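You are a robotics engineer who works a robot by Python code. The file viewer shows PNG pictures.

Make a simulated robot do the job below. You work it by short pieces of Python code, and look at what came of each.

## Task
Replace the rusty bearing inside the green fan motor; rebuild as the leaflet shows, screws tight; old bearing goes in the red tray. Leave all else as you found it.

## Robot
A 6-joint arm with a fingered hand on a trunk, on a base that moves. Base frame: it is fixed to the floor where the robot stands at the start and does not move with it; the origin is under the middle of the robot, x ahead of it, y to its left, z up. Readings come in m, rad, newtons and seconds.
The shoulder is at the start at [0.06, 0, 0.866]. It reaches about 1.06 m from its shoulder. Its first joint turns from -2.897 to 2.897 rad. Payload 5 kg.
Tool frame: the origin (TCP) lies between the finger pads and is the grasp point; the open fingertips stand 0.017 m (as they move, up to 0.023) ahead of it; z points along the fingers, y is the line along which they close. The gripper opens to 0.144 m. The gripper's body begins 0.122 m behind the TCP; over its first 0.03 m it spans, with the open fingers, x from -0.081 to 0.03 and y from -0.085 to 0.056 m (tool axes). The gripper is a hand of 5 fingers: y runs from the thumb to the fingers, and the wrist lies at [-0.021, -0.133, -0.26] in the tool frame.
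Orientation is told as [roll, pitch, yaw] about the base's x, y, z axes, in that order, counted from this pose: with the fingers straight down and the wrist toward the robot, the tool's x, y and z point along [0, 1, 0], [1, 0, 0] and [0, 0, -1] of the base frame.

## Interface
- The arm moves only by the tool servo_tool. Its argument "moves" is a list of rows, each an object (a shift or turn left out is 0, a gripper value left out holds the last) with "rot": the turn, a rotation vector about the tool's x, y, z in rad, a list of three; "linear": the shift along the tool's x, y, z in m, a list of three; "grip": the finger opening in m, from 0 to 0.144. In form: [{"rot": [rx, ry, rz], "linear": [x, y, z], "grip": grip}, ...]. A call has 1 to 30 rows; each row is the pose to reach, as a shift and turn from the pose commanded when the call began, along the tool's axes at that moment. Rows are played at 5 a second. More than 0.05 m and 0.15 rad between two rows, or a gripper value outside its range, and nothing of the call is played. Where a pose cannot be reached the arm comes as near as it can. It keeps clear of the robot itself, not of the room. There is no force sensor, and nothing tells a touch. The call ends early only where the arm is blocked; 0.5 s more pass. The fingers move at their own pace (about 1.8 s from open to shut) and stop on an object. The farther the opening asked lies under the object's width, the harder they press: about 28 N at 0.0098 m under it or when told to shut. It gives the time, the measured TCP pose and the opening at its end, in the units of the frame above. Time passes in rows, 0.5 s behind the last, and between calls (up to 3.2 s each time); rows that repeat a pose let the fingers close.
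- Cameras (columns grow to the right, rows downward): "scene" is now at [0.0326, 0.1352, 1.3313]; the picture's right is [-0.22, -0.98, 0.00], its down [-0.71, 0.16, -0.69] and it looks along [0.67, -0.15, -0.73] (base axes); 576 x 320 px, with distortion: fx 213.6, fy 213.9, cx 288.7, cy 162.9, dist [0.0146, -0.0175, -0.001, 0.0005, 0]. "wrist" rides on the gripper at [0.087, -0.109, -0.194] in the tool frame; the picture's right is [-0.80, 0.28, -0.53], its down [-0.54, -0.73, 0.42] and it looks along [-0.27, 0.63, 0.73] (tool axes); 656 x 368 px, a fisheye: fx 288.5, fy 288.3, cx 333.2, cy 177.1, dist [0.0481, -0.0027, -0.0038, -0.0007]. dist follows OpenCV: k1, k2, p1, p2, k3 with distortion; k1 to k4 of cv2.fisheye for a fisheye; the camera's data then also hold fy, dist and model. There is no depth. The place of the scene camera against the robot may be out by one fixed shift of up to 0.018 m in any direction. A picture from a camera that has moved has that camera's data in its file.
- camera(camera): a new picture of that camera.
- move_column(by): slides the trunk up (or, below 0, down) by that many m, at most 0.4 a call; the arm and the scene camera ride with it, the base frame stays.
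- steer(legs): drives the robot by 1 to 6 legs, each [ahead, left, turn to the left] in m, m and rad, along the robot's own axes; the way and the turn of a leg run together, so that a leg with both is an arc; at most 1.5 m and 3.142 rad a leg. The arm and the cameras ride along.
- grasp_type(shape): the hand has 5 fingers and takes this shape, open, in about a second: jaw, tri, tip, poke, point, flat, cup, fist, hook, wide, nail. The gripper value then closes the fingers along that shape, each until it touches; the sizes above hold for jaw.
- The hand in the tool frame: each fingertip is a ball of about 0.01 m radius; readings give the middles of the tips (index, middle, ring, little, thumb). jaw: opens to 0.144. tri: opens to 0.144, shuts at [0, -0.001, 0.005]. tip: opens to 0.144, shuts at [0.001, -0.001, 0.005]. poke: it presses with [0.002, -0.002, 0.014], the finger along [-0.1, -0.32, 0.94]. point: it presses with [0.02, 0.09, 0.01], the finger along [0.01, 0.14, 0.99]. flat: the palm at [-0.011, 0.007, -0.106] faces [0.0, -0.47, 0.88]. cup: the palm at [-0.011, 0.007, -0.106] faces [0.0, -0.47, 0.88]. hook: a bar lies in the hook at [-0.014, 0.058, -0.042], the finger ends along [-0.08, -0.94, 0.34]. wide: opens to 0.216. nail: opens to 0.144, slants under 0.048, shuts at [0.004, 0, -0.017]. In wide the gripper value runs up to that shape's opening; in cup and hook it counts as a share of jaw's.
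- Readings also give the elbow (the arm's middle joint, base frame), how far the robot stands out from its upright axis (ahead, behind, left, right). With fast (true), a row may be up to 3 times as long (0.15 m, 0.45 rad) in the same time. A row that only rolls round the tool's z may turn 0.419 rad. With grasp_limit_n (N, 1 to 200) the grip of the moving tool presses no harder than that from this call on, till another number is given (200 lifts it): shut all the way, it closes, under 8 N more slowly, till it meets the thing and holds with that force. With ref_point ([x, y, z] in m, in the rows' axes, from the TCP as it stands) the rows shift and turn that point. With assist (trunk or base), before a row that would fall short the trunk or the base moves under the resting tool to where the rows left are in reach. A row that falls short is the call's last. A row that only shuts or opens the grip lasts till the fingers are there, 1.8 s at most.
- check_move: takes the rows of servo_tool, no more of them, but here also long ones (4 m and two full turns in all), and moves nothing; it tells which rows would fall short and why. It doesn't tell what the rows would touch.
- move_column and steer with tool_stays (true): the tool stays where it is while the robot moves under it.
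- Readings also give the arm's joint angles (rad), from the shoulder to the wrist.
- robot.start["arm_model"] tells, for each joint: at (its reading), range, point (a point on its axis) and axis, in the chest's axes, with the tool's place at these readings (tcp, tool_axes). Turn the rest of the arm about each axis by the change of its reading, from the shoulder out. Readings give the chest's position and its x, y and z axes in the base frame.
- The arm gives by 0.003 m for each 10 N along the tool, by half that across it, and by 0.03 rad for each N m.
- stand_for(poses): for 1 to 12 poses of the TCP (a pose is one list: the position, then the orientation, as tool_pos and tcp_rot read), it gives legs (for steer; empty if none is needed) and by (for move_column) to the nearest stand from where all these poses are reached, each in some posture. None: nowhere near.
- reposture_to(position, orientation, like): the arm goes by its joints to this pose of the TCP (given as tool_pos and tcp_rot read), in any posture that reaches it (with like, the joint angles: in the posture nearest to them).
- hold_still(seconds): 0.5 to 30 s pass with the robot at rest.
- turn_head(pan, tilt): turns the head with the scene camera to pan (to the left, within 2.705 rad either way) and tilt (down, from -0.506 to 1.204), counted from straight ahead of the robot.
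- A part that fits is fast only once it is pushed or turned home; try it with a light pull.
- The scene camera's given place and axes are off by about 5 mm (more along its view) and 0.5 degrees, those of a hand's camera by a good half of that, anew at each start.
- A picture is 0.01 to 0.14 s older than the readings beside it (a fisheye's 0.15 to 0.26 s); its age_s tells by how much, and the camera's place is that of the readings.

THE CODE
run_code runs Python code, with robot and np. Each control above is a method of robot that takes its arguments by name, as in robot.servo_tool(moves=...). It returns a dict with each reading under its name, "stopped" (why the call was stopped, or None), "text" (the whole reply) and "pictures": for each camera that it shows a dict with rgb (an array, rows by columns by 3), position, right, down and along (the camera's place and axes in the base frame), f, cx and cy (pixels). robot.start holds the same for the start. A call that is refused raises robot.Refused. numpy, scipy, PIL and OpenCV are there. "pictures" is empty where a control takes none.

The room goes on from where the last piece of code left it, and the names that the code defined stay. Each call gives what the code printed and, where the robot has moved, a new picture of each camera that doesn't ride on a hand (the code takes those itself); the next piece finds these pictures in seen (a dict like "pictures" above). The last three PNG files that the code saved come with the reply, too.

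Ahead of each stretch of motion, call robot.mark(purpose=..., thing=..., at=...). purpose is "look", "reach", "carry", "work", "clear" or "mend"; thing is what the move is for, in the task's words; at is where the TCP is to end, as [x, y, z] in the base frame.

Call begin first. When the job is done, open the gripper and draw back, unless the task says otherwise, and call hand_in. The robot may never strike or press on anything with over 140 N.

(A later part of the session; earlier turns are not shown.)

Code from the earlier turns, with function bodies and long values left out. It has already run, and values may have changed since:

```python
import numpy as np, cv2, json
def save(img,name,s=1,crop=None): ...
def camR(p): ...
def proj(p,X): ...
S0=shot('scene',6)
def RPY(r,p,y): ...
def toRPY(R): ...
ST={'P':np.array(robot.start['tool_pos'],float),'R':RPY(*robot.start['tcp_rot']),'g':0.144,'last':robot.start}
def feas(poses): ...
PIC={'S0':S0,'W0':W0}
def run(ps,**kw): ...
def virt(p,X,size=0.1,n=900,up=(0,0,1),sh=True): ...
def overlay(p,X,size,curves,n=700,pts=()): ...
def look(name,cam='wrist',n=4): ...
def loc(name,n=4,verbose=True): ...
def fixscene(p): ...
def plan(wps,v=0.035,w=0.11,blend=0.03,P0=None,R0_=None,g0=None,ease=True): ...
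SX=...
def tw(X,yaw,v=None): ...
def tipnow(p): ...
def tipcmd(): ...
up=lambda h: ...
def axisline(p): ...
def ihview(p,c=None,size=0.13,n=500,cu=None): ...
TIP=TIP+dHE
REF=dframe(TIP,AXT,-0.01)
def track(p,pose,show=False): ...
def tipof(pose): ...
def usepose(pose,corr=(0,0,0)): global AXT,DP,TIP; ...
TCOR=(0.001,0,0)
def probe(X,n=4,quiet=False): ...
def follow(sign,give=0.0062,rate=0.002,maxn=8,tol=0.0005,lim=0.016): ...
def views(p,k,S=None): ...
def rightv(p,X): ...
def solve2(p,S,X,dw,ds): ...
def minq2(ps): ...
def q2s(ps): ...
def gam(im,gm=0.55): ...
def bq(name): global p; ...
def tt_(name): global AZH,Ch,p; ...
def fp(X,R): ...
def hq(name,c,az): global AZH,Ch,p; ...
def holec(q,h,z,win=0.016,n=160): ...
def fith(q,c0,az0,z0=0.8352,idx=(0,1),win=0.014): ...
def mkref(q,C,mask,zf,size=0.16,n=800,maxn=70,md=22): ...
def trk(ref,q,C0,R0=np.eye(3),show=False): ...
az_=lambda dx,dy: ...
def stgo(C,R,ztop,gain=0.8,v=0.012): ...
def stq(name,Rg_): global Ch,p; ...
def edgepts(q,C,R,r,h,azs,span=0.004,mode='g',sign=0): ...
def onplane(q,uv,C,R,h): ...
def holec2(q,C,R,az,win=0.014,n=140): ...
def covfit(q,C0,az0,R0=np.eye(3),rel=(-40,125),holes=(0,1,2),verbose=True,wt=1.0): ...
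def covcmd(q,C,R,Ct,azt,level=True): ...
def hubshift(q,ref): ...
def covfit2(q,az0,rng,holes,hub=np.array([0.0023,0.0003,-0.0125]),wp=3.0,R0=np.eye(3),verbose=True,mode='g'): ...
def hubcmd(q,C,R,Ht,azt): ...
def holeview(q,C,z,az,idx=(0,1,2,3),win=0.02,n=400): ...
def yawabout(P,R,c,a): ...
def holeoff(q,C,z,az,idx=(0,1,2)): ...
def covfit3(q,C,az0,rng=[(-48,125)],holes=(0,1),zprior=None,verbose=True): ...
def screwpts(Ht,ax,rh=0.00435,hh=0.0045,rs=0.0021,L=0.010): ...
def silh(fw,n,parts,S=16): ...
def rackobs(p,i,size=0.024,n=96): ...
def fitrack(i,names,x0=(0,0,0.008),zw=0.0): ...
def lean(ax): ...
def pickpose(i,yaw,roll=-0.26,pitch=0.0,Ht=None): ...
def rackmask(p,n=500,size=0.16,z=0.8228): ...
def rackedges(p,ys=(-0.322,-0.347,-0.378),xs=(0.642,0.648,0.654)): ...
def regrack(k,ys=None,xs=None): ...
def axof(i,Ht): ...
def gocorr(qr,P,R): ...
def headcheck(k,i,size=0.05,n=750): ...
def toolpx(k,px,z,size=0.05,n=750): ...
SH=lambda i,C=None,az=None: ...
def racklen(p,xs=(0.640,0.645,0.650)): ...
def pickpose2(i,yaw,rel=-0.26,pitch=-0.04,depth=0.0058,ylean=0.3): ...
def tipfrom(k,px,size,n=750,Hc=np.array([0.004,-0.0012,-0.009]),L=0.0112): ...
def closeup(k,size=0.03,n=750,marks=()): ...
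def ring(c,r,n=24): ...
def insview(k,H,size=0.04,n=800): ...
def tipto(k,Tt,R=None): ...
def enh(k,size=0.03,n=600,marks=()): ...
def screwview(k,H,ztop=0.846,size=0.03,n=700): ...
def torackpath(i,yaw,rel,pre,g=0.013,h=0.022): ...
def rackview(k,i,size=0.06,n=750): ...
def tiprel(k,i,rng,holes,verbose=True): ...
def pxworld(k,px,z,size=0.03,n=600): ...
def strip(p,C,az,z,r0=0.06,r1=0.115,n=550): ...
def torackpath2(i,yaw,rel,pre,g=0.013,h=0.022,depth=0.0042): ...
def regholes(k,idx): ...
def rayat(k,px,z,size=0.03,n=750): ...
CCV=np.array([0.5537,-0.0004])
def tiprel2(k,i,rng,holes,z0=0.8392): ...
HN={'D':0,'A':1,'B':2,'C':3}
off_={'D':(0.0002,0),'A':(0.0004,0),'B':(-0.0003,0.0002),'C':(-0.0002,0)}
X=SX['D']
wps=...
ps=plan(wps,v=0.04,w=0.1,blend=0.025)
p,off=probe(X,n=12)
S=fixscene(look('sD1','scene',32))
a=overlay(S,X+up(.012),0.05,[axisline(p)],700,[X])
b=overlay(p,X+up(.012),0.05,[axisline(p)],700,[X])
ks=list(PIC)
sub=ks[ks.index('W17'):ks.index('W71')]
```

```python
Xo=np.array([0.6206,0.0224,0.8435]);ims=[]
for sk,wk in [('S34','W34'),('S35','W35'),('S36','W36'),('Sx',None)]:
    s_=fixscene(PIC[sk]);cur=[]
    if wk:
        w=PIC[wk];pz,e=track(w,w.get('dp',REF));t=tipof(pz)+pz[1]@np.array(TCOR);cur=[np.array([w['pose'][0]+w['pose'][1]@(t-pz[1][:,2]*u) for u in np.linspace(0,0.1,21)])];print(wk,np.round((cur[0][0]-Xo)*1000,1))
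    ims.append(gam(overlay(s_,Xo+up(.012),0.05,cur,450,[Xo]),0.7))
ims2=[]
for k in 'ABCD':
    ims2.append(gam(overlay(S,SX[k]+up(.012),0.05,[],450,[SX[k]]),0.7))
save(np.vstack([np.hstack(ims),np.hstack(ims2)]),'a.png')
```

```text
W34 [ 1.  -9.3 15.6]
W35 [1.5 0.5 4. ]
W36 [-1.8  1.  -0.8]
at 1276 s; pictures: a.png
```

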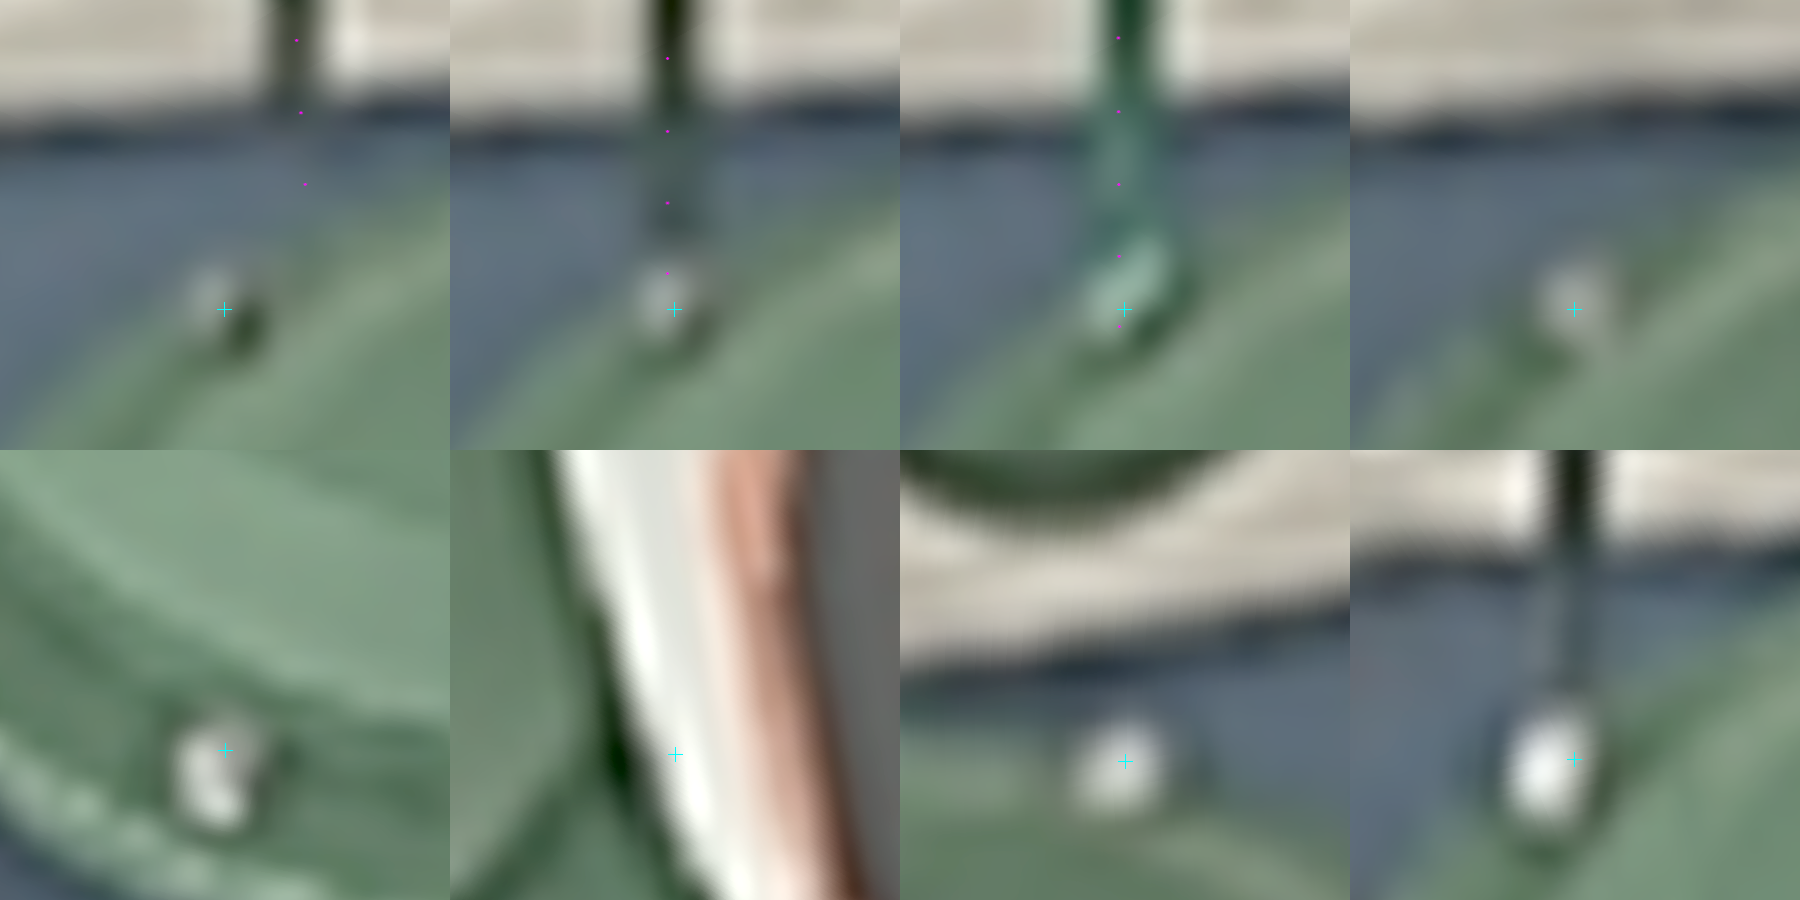

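```python
import inspect
p,off=probe(SX['D'])
S=look('sD2','scene',6)
views(p,'D',S)
print(tipcmd(),ST['P'],toRPY(ST['R']))
```

```text
W204 patches 34 tip off [-2.7  0.7  6.9] give [-1.4 -0.1  1.7] seat in hand [  3. -16.  14.] tilt [-9. 12.] yaw -0.2964 0.68
[0.615  0.0756 0.8531] [0.6163 0.0743 1.0301] [-0.3287  0.0084 -0.2999]
at 1276 s; pictures: a.png
```

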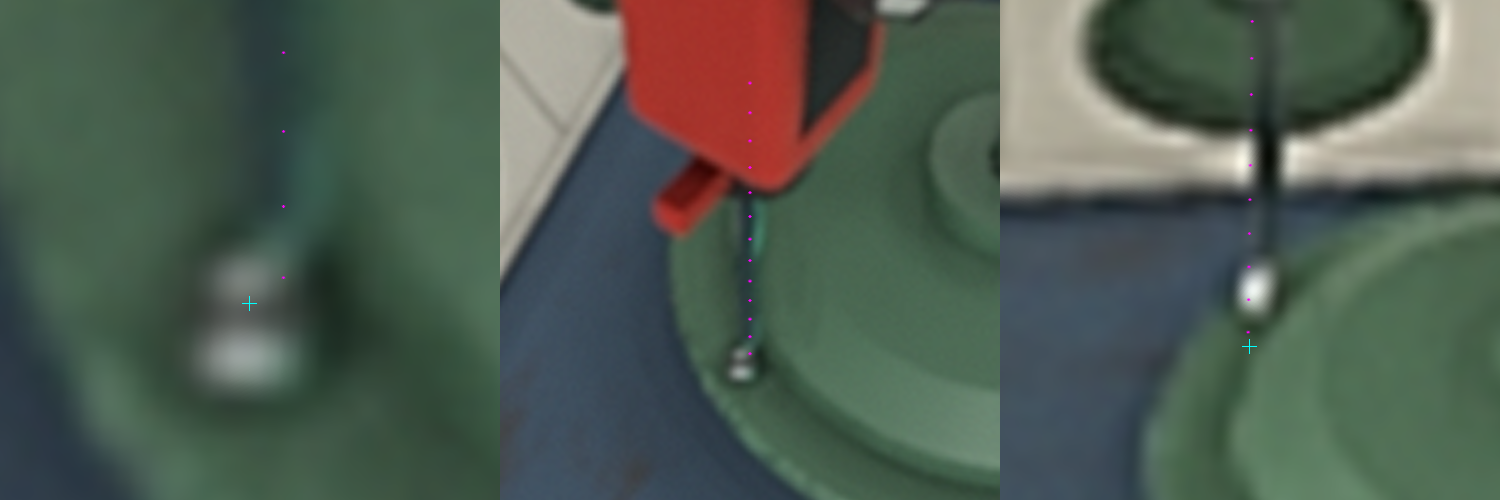

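```python
X=SX['D']
robot.mark(purpose='work',thing='tighten the far-left cover screw',at=(ST['P']+[0.0023,0.001,-0.015]).tolist())
P=ST['P'].copy();R=ST['R']
run([(P+[0.0018,0.0008,-0.0015],R,None),(P+[0.0022,0.001,-0.0035],R,None),(P+[0.0022,0.001,-0.005],R,None)])
p,off=probe(X);S=look('sD3','scene',6);views(p,'D',S)
```

```text
t 1277.2 pos [0.618, 0.0744, 1.0237] rot [-0.336, 0.01, -0.296] w 0.0341 | err mm [-0.5 -0.9 -1.4] mrad [-7.  4.  4.] stopped None
W205 patches 32 tip off [-1.4 -2.8  1.4] give [-1.3 -0.6  0.9] seat in hand [  1. -41.  30.] tilt [-14. -15.] yaw -0.2955 0.58
at 1277 s; pictures: scene, a.png
```

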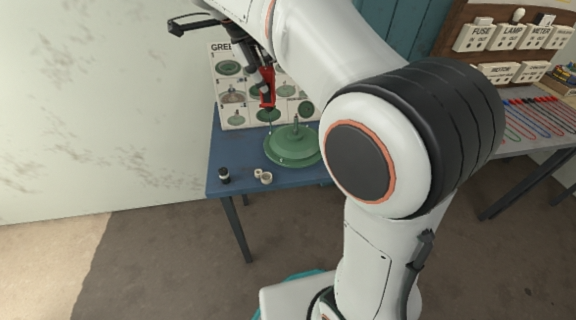

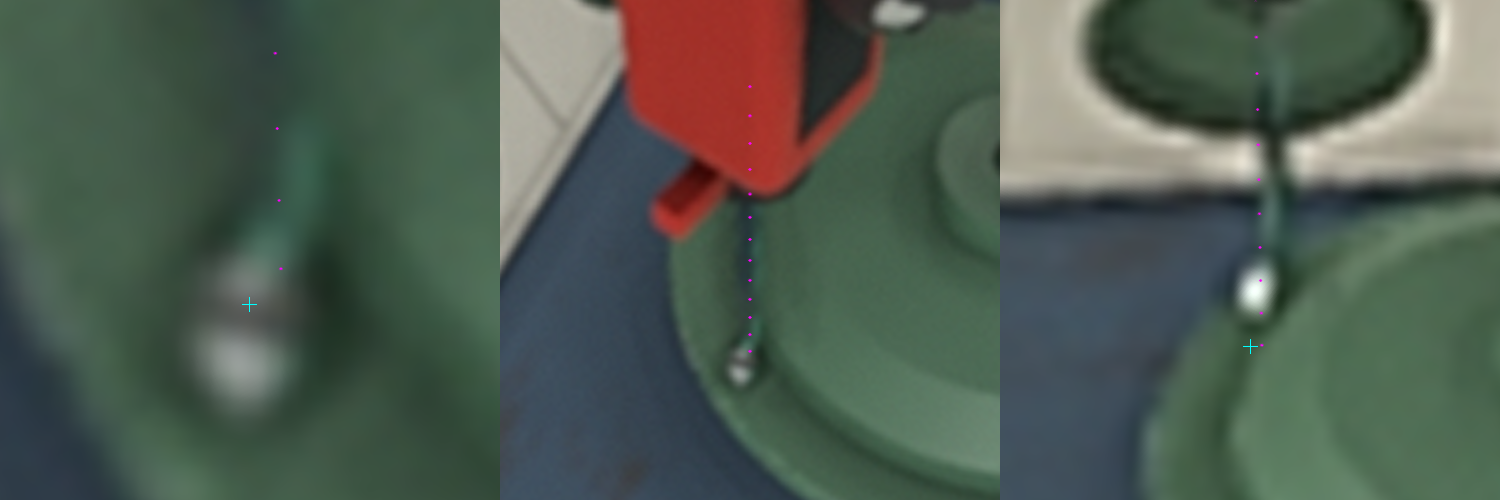

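```python
a=PIC['W204'];b=PIC['W205']
uv=proj(b,tipnow(b)[None])[0];print(uv, proj(a,tipnow(a)[None])[0])
def crop(p,x0,y0,w,h,s):
    im=np.clip(p['rgb'],0,255).astype(np.uint8)[y0:y0+h,x0:x0+w]
    return cv2.resize(im,None,fx=s,fy=s,interpolation=cv2.INTER_CUBIC)
x0=int(uv[0])-50;y0=int(uv[1])-50
print(x0,y0)
save(np.hstack([crop(a,max(0,x0),max(0,y0),100,100,7),crop(b,max(0,x0),max(0,y0),100,100,7)]),'a.png')
save(np.hstack([crop(a,0,0,656,368,1.2),crop(b,0,0,656,368,1.2)]),'b.png')
print(ST['last']['fingertips'])
```

```text
[224.3506 252.586 ] [224.3506 252.586 ]
174 202
[[0.0125, 0.0272, 0.0058], [-0.0126, 0.0277, 0.0052], [-0.036, -0.0058, -0.0929], [-0.0535, -0.0076, -0.0998], [-0.0002, -0.0289, 0.004]]
at 1277 s; pictures: a.png, b.png
```

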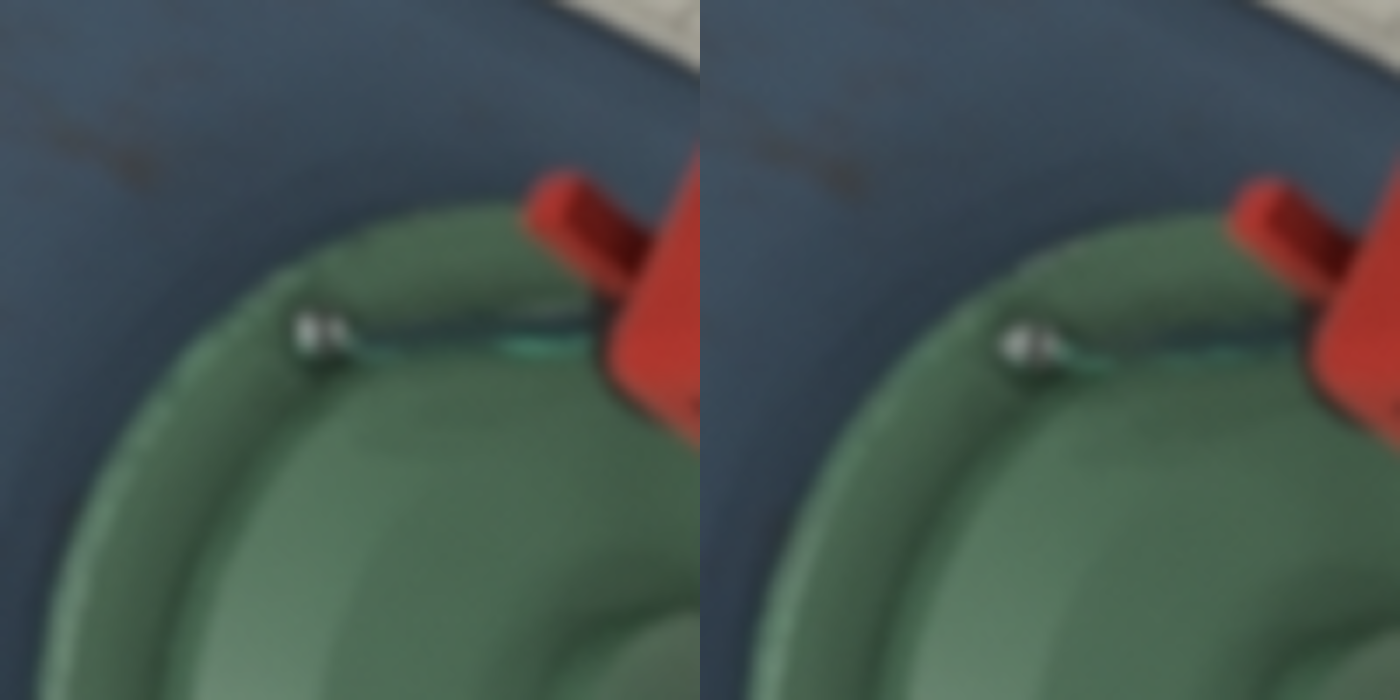

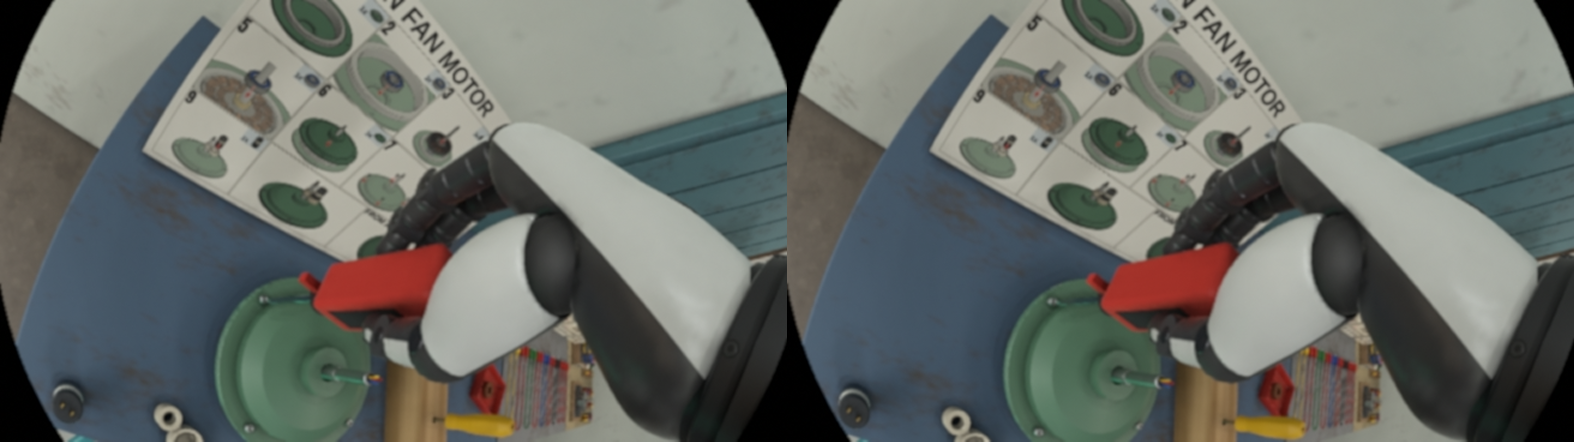

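```python
robot.mark(purpose='mend',thing='driver bit back over the far-left screw',at=(ST['P']+[0.0,0.003,0.008]).tolist())
P=ST['P'].copy();R=ST['R']
run([(P+[0,0,0.003],R,None),(P+[0,0.0005,0.006],R,None),(P+[0,0.002,0.008],R,None),(P+[0,0.003,0.008],R,None)])
p,off=probe(X,n=6);S=look('sD4','scene',8);views(p,'D',S)
print(p['position'],(X-p['position'])/np.linalg.norm(X-p['position']),S['position'],S0['position'],camR(S),camR(S0))
```

```text
t 1278.1 pos [0.6181, 0.0776, 1.0315] rot [-0.336, 0.008, -0.296] w 0.0341 | err mm [-0.4 -0.7 -1.6] mrad [-7.  2.  4.] stopped None
W206 patches 33 tip off [-1.6 -1.8  6.6] give [-1.5 -2.7 -1.5] seat in hand [  2. -41.  29.] tilt [-14. -13.] yaw -0.2962 0.48
[0.5592 0.2462 1.1851] [ 0.1493 -0.4503 -0.8803] [0.0338 0.1361 1.3313] [0.0238 0.1395 1.3245] [[-0.2198 -0.9755  0.0011]
 [-0.7104  0.1593 -0.6856]
 [ 0.6686 -0.1514 -0.728 ]] [[-0.215  -0.9766  0.0036]
 [-0.7141  0.1547 -0.6826]
 [ 0.6662 -0.1493 -0.7307]]
at 1278 s; pictures: scene, a.png
```

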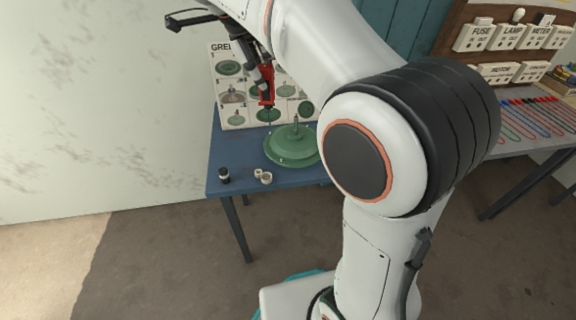

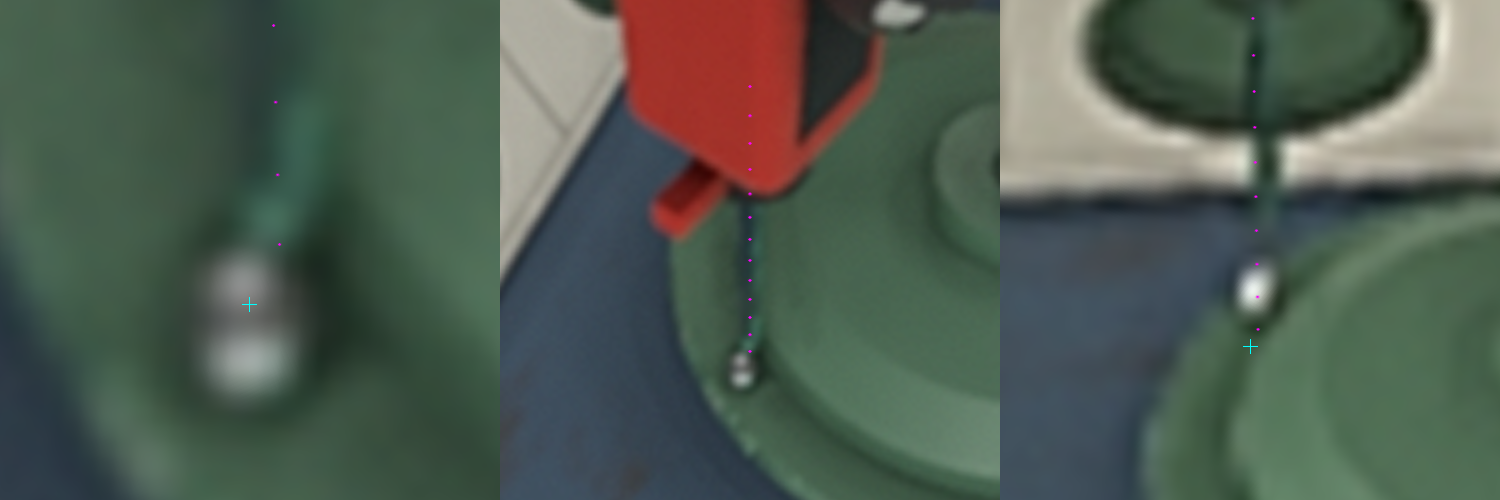

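```python
ims=[]
for nm in ['sD2','sD3','sD4']:
    s=fixscene(PIC[nm]);q=PIC[{'sD2':'W204','sD3':'W205','sD4':'W206'}[nm]]
    im,bk,fw=virt(s,X+up(0.02),0.07,500)
    im=np.ascontiguousarray(gam(im) if False else im)
    for Y in [X,X-up(0.0092)]:
        u=fw(Y)[0];cv2.drawMarker(im,(int(round(u[0])),int(round(u[1]))),(0,255,255),cv2.MARKER_CROSS,14,1)
    ims.append(im)
save(np.hstack(ims),'a.png')
print([k for k in PIC if k[0] in 'sS'])
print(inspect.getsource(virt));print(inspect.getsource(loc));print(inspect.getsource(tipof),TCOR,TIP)
```

```text
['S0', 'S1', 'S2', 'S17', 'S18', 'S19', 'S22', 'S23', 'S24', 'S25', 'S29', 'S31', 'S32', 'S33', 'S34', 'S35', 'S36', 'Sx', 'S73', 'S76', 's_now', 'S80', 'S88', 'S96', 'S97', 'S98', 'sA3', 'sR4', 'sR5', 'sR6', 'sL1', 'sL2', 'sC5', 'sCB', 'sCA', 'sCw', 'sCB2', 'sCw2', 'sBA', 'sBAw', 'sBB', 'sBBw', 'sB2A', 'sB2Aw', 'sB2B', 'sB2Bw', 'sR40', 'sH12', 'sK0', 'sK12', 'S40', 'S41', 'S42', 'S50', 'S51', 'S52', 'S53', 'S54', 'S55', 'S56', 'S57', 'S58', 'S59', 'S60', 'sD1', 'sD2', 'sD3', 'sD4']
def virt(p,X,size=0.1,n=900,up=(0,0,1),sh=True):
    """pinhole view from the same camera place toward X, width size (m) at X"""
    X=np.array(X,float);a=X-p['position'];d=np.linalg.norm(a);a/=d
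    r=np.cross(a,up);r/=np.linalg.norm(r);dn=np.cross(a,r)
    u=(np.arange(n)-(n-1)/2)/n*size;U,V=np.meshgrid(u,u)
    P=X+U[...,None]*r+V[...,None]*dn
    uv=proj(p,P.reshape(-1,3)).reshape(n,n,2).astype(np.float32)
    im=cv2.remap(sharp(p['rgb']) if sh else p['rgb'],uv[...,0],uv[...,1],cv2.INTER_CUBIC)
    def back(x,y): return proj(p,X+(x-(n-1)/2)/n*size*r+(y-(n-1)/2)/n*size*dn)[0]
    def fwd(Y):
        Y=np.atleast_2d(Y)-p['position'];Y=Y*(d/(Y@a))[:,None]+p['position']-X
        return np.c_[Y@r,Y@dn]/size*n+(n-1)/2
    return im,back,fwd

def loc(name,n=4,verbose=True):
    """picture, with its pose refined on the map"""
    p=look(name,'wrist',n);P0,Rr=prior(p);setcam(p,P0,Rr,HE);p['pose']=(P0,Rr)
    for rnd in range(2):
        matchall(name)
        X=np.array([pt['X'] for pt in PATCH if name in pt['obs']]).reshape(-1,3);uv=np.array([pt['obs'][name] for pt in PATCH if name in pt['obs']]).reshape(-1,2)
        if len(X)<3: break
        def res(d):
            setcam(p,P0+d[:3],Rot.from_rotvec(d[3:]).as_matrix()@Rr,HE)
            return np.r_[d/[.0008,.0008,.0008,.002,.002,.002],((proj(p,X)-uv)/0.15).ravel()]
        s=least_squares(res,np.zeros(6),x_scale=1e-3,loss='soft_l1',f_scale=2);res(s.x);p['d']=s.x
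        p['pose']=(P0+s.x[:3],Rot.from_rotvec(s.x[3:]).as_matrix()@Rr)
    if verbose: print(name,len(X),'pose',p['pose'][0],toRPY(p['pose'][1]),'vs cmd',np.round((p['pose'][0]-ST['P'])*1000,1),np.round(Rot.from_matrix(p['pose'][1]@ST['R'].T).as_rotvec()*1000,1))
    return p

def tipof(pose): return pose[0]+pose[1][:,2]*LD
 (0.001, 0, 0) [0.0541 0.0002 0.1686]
at 1278 s; pictures: a.png
```

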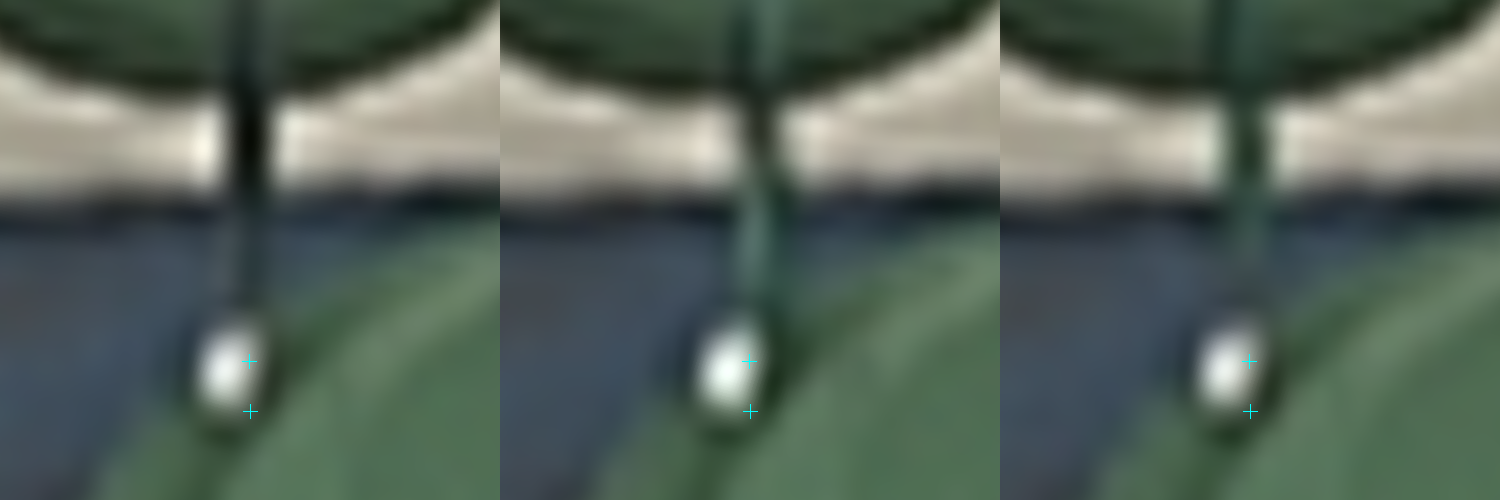

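```python
names=['W%d'%i for i in range(186,207) if 'W%d'%i in PIC]
for nm in names:
    q=PIC[nm];a=X-q['position'];d=np.linalg.norm(a)
    print(nm,np.round(q['position'],3),round(d,3),np.round(a/d,2),np.round(proj(q,X[None])[0]))
```

```text
W201 [0.474 0.488 1.018] 0.469 [ 0.3  -0.88 -0.36] [434. 295.]
W202 [0.473 0.47  1.019] 0.455 [ 0.31 -0.87 -0.38] [429. 288.]
W203 [0.557 0.245 1.185] 0.383 [ 0.15 -0.45 -0.88] [220. 249.]
W204 [0.557 0.245 1.186] 0.383 [ 0.15 -0.45 -0.88] [220. 249.]
W205 [0.559 0.246 1.179] 0.377 [ 0.15 -0.45 -0.88] [222. 251.]
W206 [0.559 0.246 1.185] 0.383 [ 0.15 -0.45 -0.88] [221. 251.]
at 1278 s; pictures: none, as the robot has not moved
```

```python
keys=list(PIC.keys());i0=keys.index('W203')
for nm in keys[i0-45:i0+1]:
    q=PIC[nm]
    if nm[0] in 'sS' : print(nm);continue
    a=X-q['position'];d=np.linalg.norm(a)
    print(nm,np.round(q['position'],3),round(d,3),np.round(a/d,2),np.round(proj(q,X[None])[0]),'pose' in q)
```

```text
F2 [ 0.47  -0.339  0.962] 0.453 [ 0.32  0.91 -0.25] [ 261. -130.] True
F2r [ 0.47  -0.339  0.962] 0.452 [ 0.32  0.91 -0.25] [ 261. -130.] True
F3 [ 0.47  -0.337  0.986] 0.457 [ 0.32  0.9  -0.3 ] [ 248. -118.] True
F3r [ 0.471 -0.337  0.986] 0.457 [ 0.32  0.9  -0.3 ] [ 248. -118.] True
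F4 [ 0.47  -0.338  0.962] 0.451 [ 0.32  0.91 -0.25] [ 261. -129.] True
F5 [ 0.47  -0.337  0.962] 0.451 [ 0.32  0.91 -0.25] [ 261. -129.] True
F6 [ 0.47  -0.338  0.985] 0.458 [ 0.32  0.9  -0.3 ] [ 249. -119.] True
F7 [ 0.479 -0.057  1.032] 0.264 [ 0.52  0.5  -0.7 ] [277.  87.] True
F8 [ 0.481 -0.058  1.025] 0.259 [ 0.52  0.51 -0.68] [279.  83.] True
F9 [ 0.479 -0.058  1.024] 0.259 [ 0.53  0.51 -0.68] [281.  83.] True
F9b [ 0.479 -0.058  1.024] 0.259 [ 0.53  0.51 -0.68] [281.  83.] True
F10 [ 0.481 -0.059  1.024] 0.259 [ 0.52  0.51 -0.68] [279.  81.] True
F11 [ 0.48  -0.058  1.026] 0.261 [ 0.52  0.51 -0.69] [279.  84.] True
F12 [ 0.478 -0.053  1.026] 0.258 [ 0.53  0.49 -0.69] [282.  89.] True
F13 [ 0.48  -0.058  1.024] 0.259 [ 0.53  0.51 -0.68] [282.  83.] True
F14 [ 0.48  -0.057  1.02 ] 0.255 [ 0.53  0.51 -0.67] [283.  81.] True
F15 [ 0.479 -0.056  1.045] 0.273 [ 0.5   0.48 -0.72] [271.  96.] True
G1 [ 0.644 -0.257  1.029] 0.378 [-0.07  0.88 -0.48] [-80. 408.] True
G1r [ 0.644 -0.258  1.029] 0.378 [-0.07  0.88 -0.48] [-80. 408.] True
G2 [ 0.648 -0.254  1.004] 0.365 [-0.09  0.9  -0.43] [-68. 399.] True
G2r [ 0.646 -0.253  1.004] 0.364 [-0.08  0.9  -0.43] [-70. 397.] True
G3 [ 0.647 -0.255  1.03 ] 0.377 [-0.08  0.87 -0.48] [-79. 408.] True
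G4 [0.481 0.079 1.03 ] 0.227 [ 0.6  -0.02 -0.8 ] [119.  79.] True
G4b [0.481 0.079 1.03 ] 0.227 [ 0.6  -0.02 -0.8 ] [119.  79.] True
G5 [0.482 0.081 1.023] 0.221 [ 0.61 -0.03 -0.79] [123.  74.] True
G6 [0.484 0.079 1.022] 0.219 [ 0.61 -0.03 -0.79] [121.  75.] True
G7 [0.481 0.078 1.021] 0.219 [ 0.62 -0.02 -0.79] [119.  71.] True
G8 [0.481 0.077 1.017] 0.216 [ 0.62 -0.02 -0.78] [119.  67.] True
G9 [0.481 0.077 1.016] 0.215 [ 0.63 -0.01 -0.78] [118.  66.] True
G9s [0.032 0.135 1.332] 0.761 [ 0.77 -0.08 -0.64] [269. 137.] False
G10 [0.484 0.077 1.043] 0.236 [ 0.56 -0.01 -0.83] [115.  92.] True
I1 [ 0.511 -0.304  1.023] 0.43 [ 0.24  0.88 -0.41] [121. -61.] True
I1r [ 0.512 -0.306  1.023] 0.431 [ 0.24  0.88 -0.41] [121. -62.] True
I2 [ 0.514 -0.309  1.002] 0.425 [ 0.24  0.9  -0.36] [126. -72.] True
I3 [ 0.513 -0.31   1.003] 0.426 [ 0.24  0.9  -0.36] [126. -71.] True
I4 [ 0.513 -0.311  1.027] 0.437 [ 0.24  0.88 -0.41] [122. -54.] True
I5 [0.62  0.234 1.023] 0.237 [-0.02 -0.67 -0.74] [320. 237.] True
I6 [0.621 0.233 1.019] 0.234 [-0.02 -0.68 -0.73] [324. 236.] True
I7 [0.622 0.231 1.014] 0.229 [-0.02 -0.69 -0.72] [327. 237.] True
I8 [0.622 0.232 1.01 ] 0.227 [-0.02 -0.7  -0.71] [331. 237.] True
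I9 [0.622 0.233 1.038] 0.248 [-0.02 -0.64 -0.77] [309. 240.] True
DR1 [ 0.453 -0.083  1.226] 0.441 [ 0.37  0.36 -0.86] [87. 69.] True
DR2 [ 0.452 -0.083  1.132] 0.364 [ 0.45  0.43 -0.78] [108.  23.] True
W201 [0.474 0.488 1.018] 0.469 [ 0.3  -0.88 -0.36] [434. 295.] True
W202 [0.473 0.47  1.019] 0.455 [ 0.31 -0.87 -0.38] [429. 288.] True
W203 [0.557 0.245 1.185] 0.383 [ 0.15 -0.45 -0.88] [220. 249.] True
at 1278 s; pictures: none, as the robot has not moved
```

```python
alt=np.array([0.6157,0.0758,0.852])
ims=[]
for nm in ['W201','W202','I9','DR1','DR2','W206']:
    q=PIC[nm];im,bk,fw=virt(q,X,0.035,400);im=np.ascontiguousarray(im)
    for Y,c in [(X,(0,255,255)),(alt,(255,0,255)),(X-up(0.0092),(255,255,0))]:
        u=fw(Y)[0];cv2.drawMarker(im,(int(round(u[0])),int(round(u[1]))),c,cv2.MARKER_CROSS,12,1)
    cv2.putText(im,nm,(5,20),0,0.6,(255,255,255),1)
    ims.append(im)
save(np.vstack([np.hstack(ims[:3]),np.hstack(ims[3:])]),'a.png')
```

```text
at 1278 s; pictures: a.png
```

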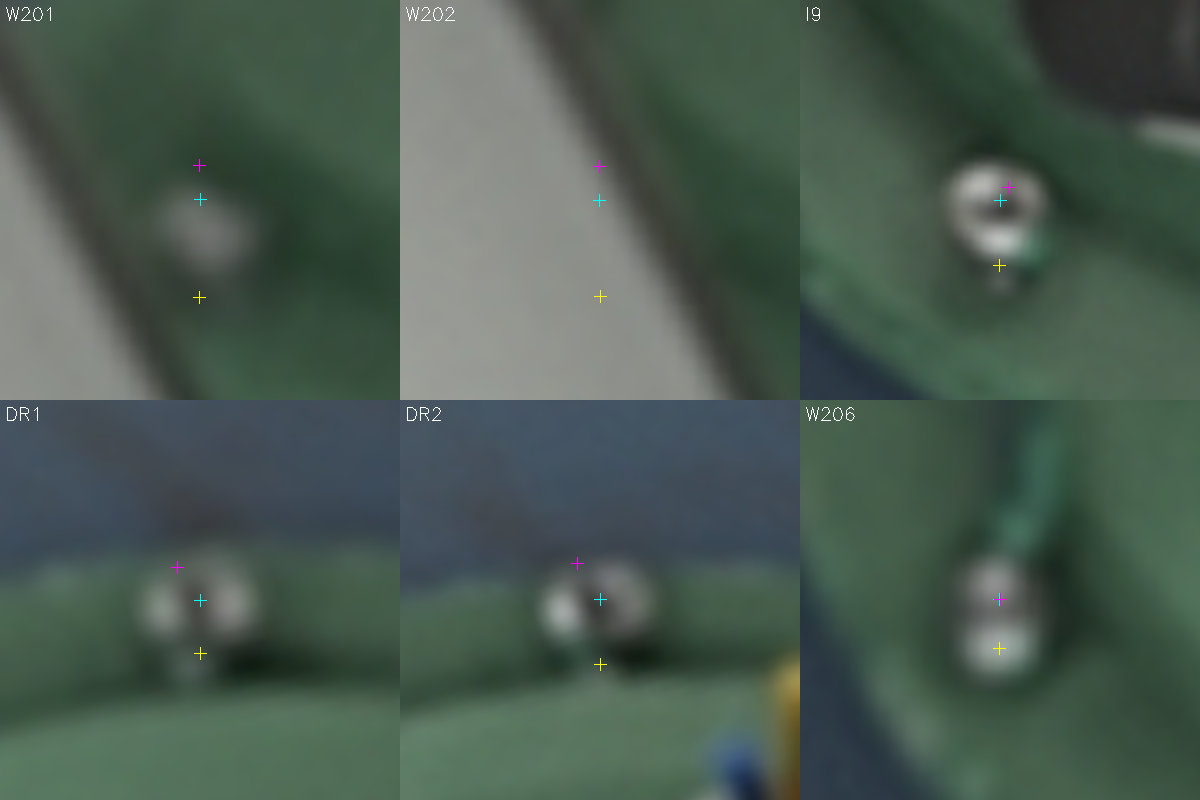

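```python
def sview(names,X,size=0.07):
    ims=[]
    for nm in names:
        s=fixscene(PIC[nm]);im,bk,fw=virt(s,X+up(0.02),size,500);im=np.ascontiguousarray(im)
        u=fw(X)[0];cv2.drawMarker(im,(int(round(u[0])),int(round(u[1]))),(0,255,255),cv2.MARKER_CROSS,14,1)
        ims.append(im)
    return np.hstack(ims)
def both(nm,k):
    X=SX[k];p,off=probe(X,n=6);S=look(nm,'scene',8);r=ST['last']
    print('by readings',np.round((np.array(r['tool_pos'])+RPY(*r['tcp_rot'])@TIP-X)*1000,1),'cmd',np.round((tipcmd()-X)*1000,1))
    save(np.hstack([overlay(p,X+up(.008),0.035,[axisline(p)],500,[X]),ihview(p),sview([nm],X)]),'a.png')
    return p,off,S
P=ST['P'].copy();R=ST['R']
run([(P+[0.0012,0.002,-0.0005],R,None),(P+[0.0015,0.0025,-0.002],R,None),(P+[0.0015,0.0025,-0.0035],R,None)])
p,off,S=both('sD5','D')
```

```text
t 1279.1 pos [0.619, 0.0811, 1.0293] rot [-0.336, 0.01, -0.296] w 0.0341 | err mm [-1.   0.3 -0.3] mrad [-7.  4.  4.] stopped None
W207 patches 32 tip off [-0.1  2.8  4.6] give [-1.3 -0.3  0.3] seat in hand [  3. -40.  29.] tilt [-16. -13.] yaw -0.2951 0.68
by readings [-0.7  3.5  4.1] cmd [0.9 4.4 4.3]
at 1279 s; pictures: scene, a.png
```

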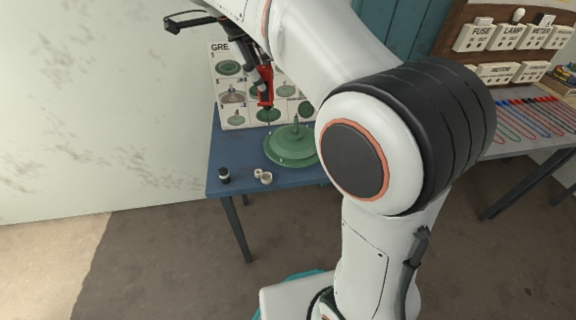

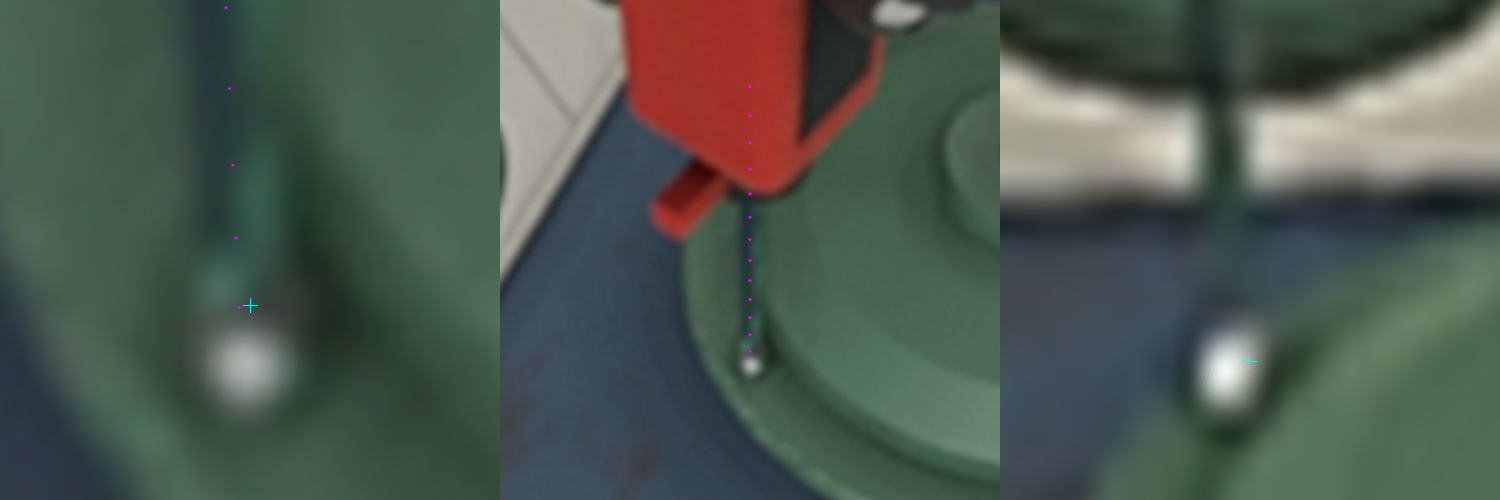

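```python
robot.mark(purpose='work',thing='tighten the far-left cover screw',at=(ST['P']+[0,-0.001,-0.016]).tolist())
P=ST['P'].copy();R=ST['R']
run([(P+[-0.0003,-0.0008,-0.0015],R,None),(P+[-0.0003,-0.001,-0.0035],R,None),(P+[-0.0003,-0.001,-0.0055],R,None),(P+[-0.0003,-0.001,-0.0065],R,None)])
p,off,S=both('sD6','D')
```

```text
t 1280.1 pos [0.6184, 0.0785, 1.0231] rot [-0.336, 0.008, -0.296] w 0.0341 | err mm [-1.3 -1.3  0. ] mrad [-7.  2.  4.] stopped None
W208 patches 32 tip off [-0.7  2.  -0.4] give [-1.8 -0.3  1.4] seat in hand [  3. -41.  30.] tilt [-15. -13.] yaw -0.2951 0.57
by readings [-1.1  1.  -1.8] cmd [ 0.6  3.6 -1.9]
at 1280 s; pictures: scene, a.png
```

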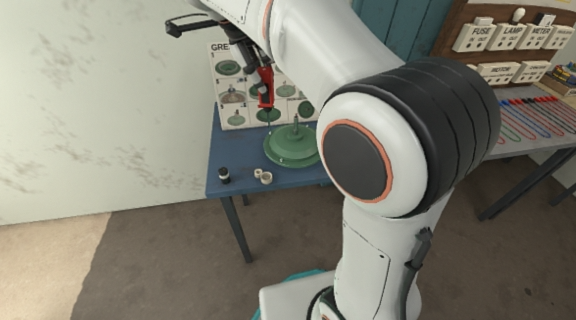

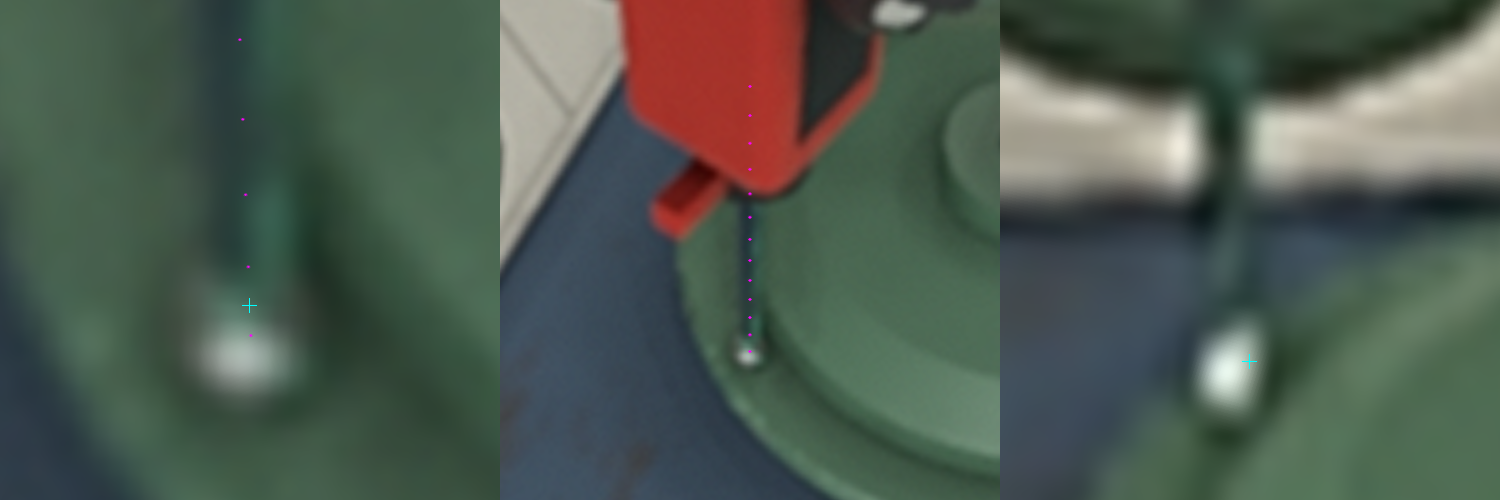

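```python
P=ST['P'].copy();R=ST['R']
z0=ST['last']['tool_pos'][2]
r=run([(P+[0,-0.0003,-d],R,None) for d in (0.003,0.006,0.008,0.0085,0.009)])
print(r['fingertips'][0],r['fingertips'][4])
z=follow(-1,give=0.0062,maxn=3)
p,off,S=both('sD7','D')
```

```text
t 1281.4 pos [0.6184, 0.0789, 1.0205] rot [-0.328, 0.006, -0.302] w 0.0345 | err mm [-1.3 -0.6  6.4] mrad [-0. -2. -2.] stopped None
[0.0118, 0.0269, 0.0057] [-0.0008, -0.0292, 0.0036]
1282.4 z 0.1 give 7.5 yaw -0.301 0.11 1.407
1283.5 z -0.5 give 6.8 yaw -0.301 0.113 1.405
1284.4 z -0.4 give 7.5 yaw -0.301 0.113 1.403
W209 patches 31 tip off [ 1.   6.5 -9.6] give [-0.8  0.6  3.4] seat in hand [  5. -26.  26.] tilt [-11.  10.] yaw -0.302 0.69
by readings [-0.   6.  -5.5] cmd [  1.2   5.8 -13. ]
at 1291 s; pictures: scene, a.png
```

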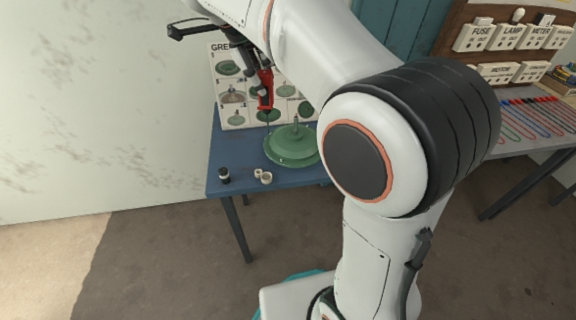

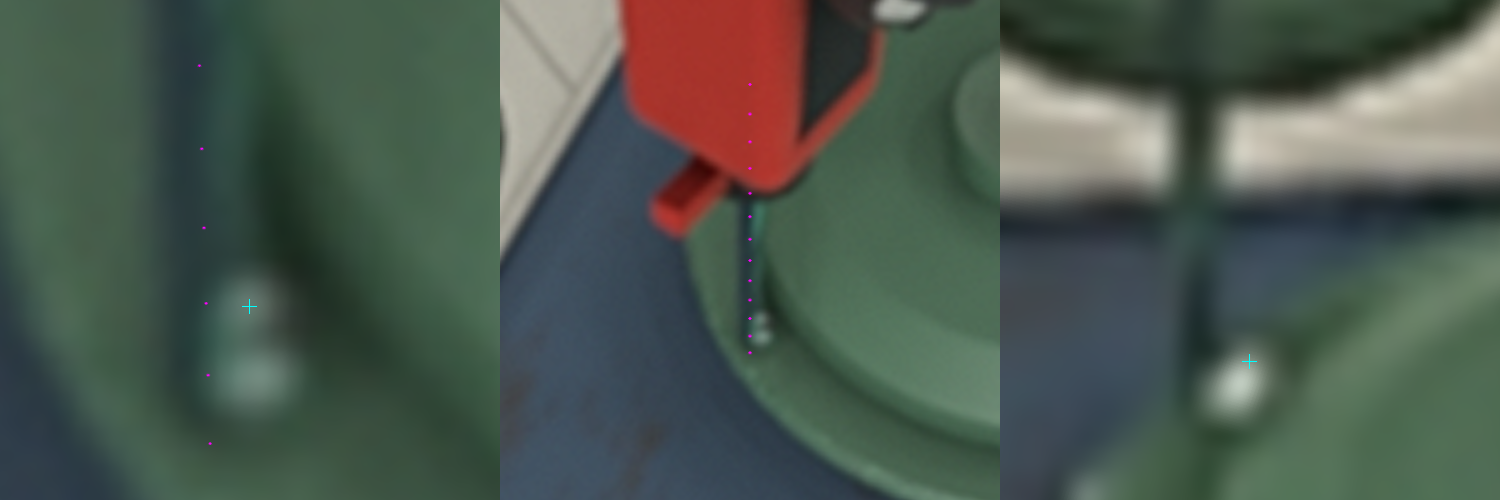

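```python
robot.mark(purpose='mend',thing='driver bit back over the far-left screw',at=(ST['P']+[0,-0.004,0.022]).tolist())
P=ST['P'].copy();R=ST['R']
run([(P+d,R,None) for d in ([0,0,0.007],[0,0,0.014],[0,-0.001,0.02],[-0.0005,-0.0035,0.022],[-0.0005,-0.004,0.022])])
p,off,S=both('sD8','D')
save(np.vstack([sview(['sD4','sD6','sD8'],X),np.hstack([overlay(PIC[n],X+up(.0),0.035,[axisline(PIC[n])] if n=='W210' else [],500,[X]) for n in ['W206','W208','W210']])]),'b.png')
```

```text
t 1292.7 pos [0.6189, 0.0756, 1.0358] rot [-0.326, 0.013, -0.302] w 0.0337 | err mm [-0.3  0.1  1.2] mrad [ 4.  4. -2.] stopped None
W210 patches 33 tip off [0.4 3.3 8.1] give [-0.5  0.4 -1.1] seat in hand [  4. -21.  29.] tilt [-12.  15.] yaw -0.3026 0.6
by readings [-0.3  3.3 10.4] cmd [0.7 2.6 9.2]
at 1293 s; pictures: scene, a.png, b.png
```

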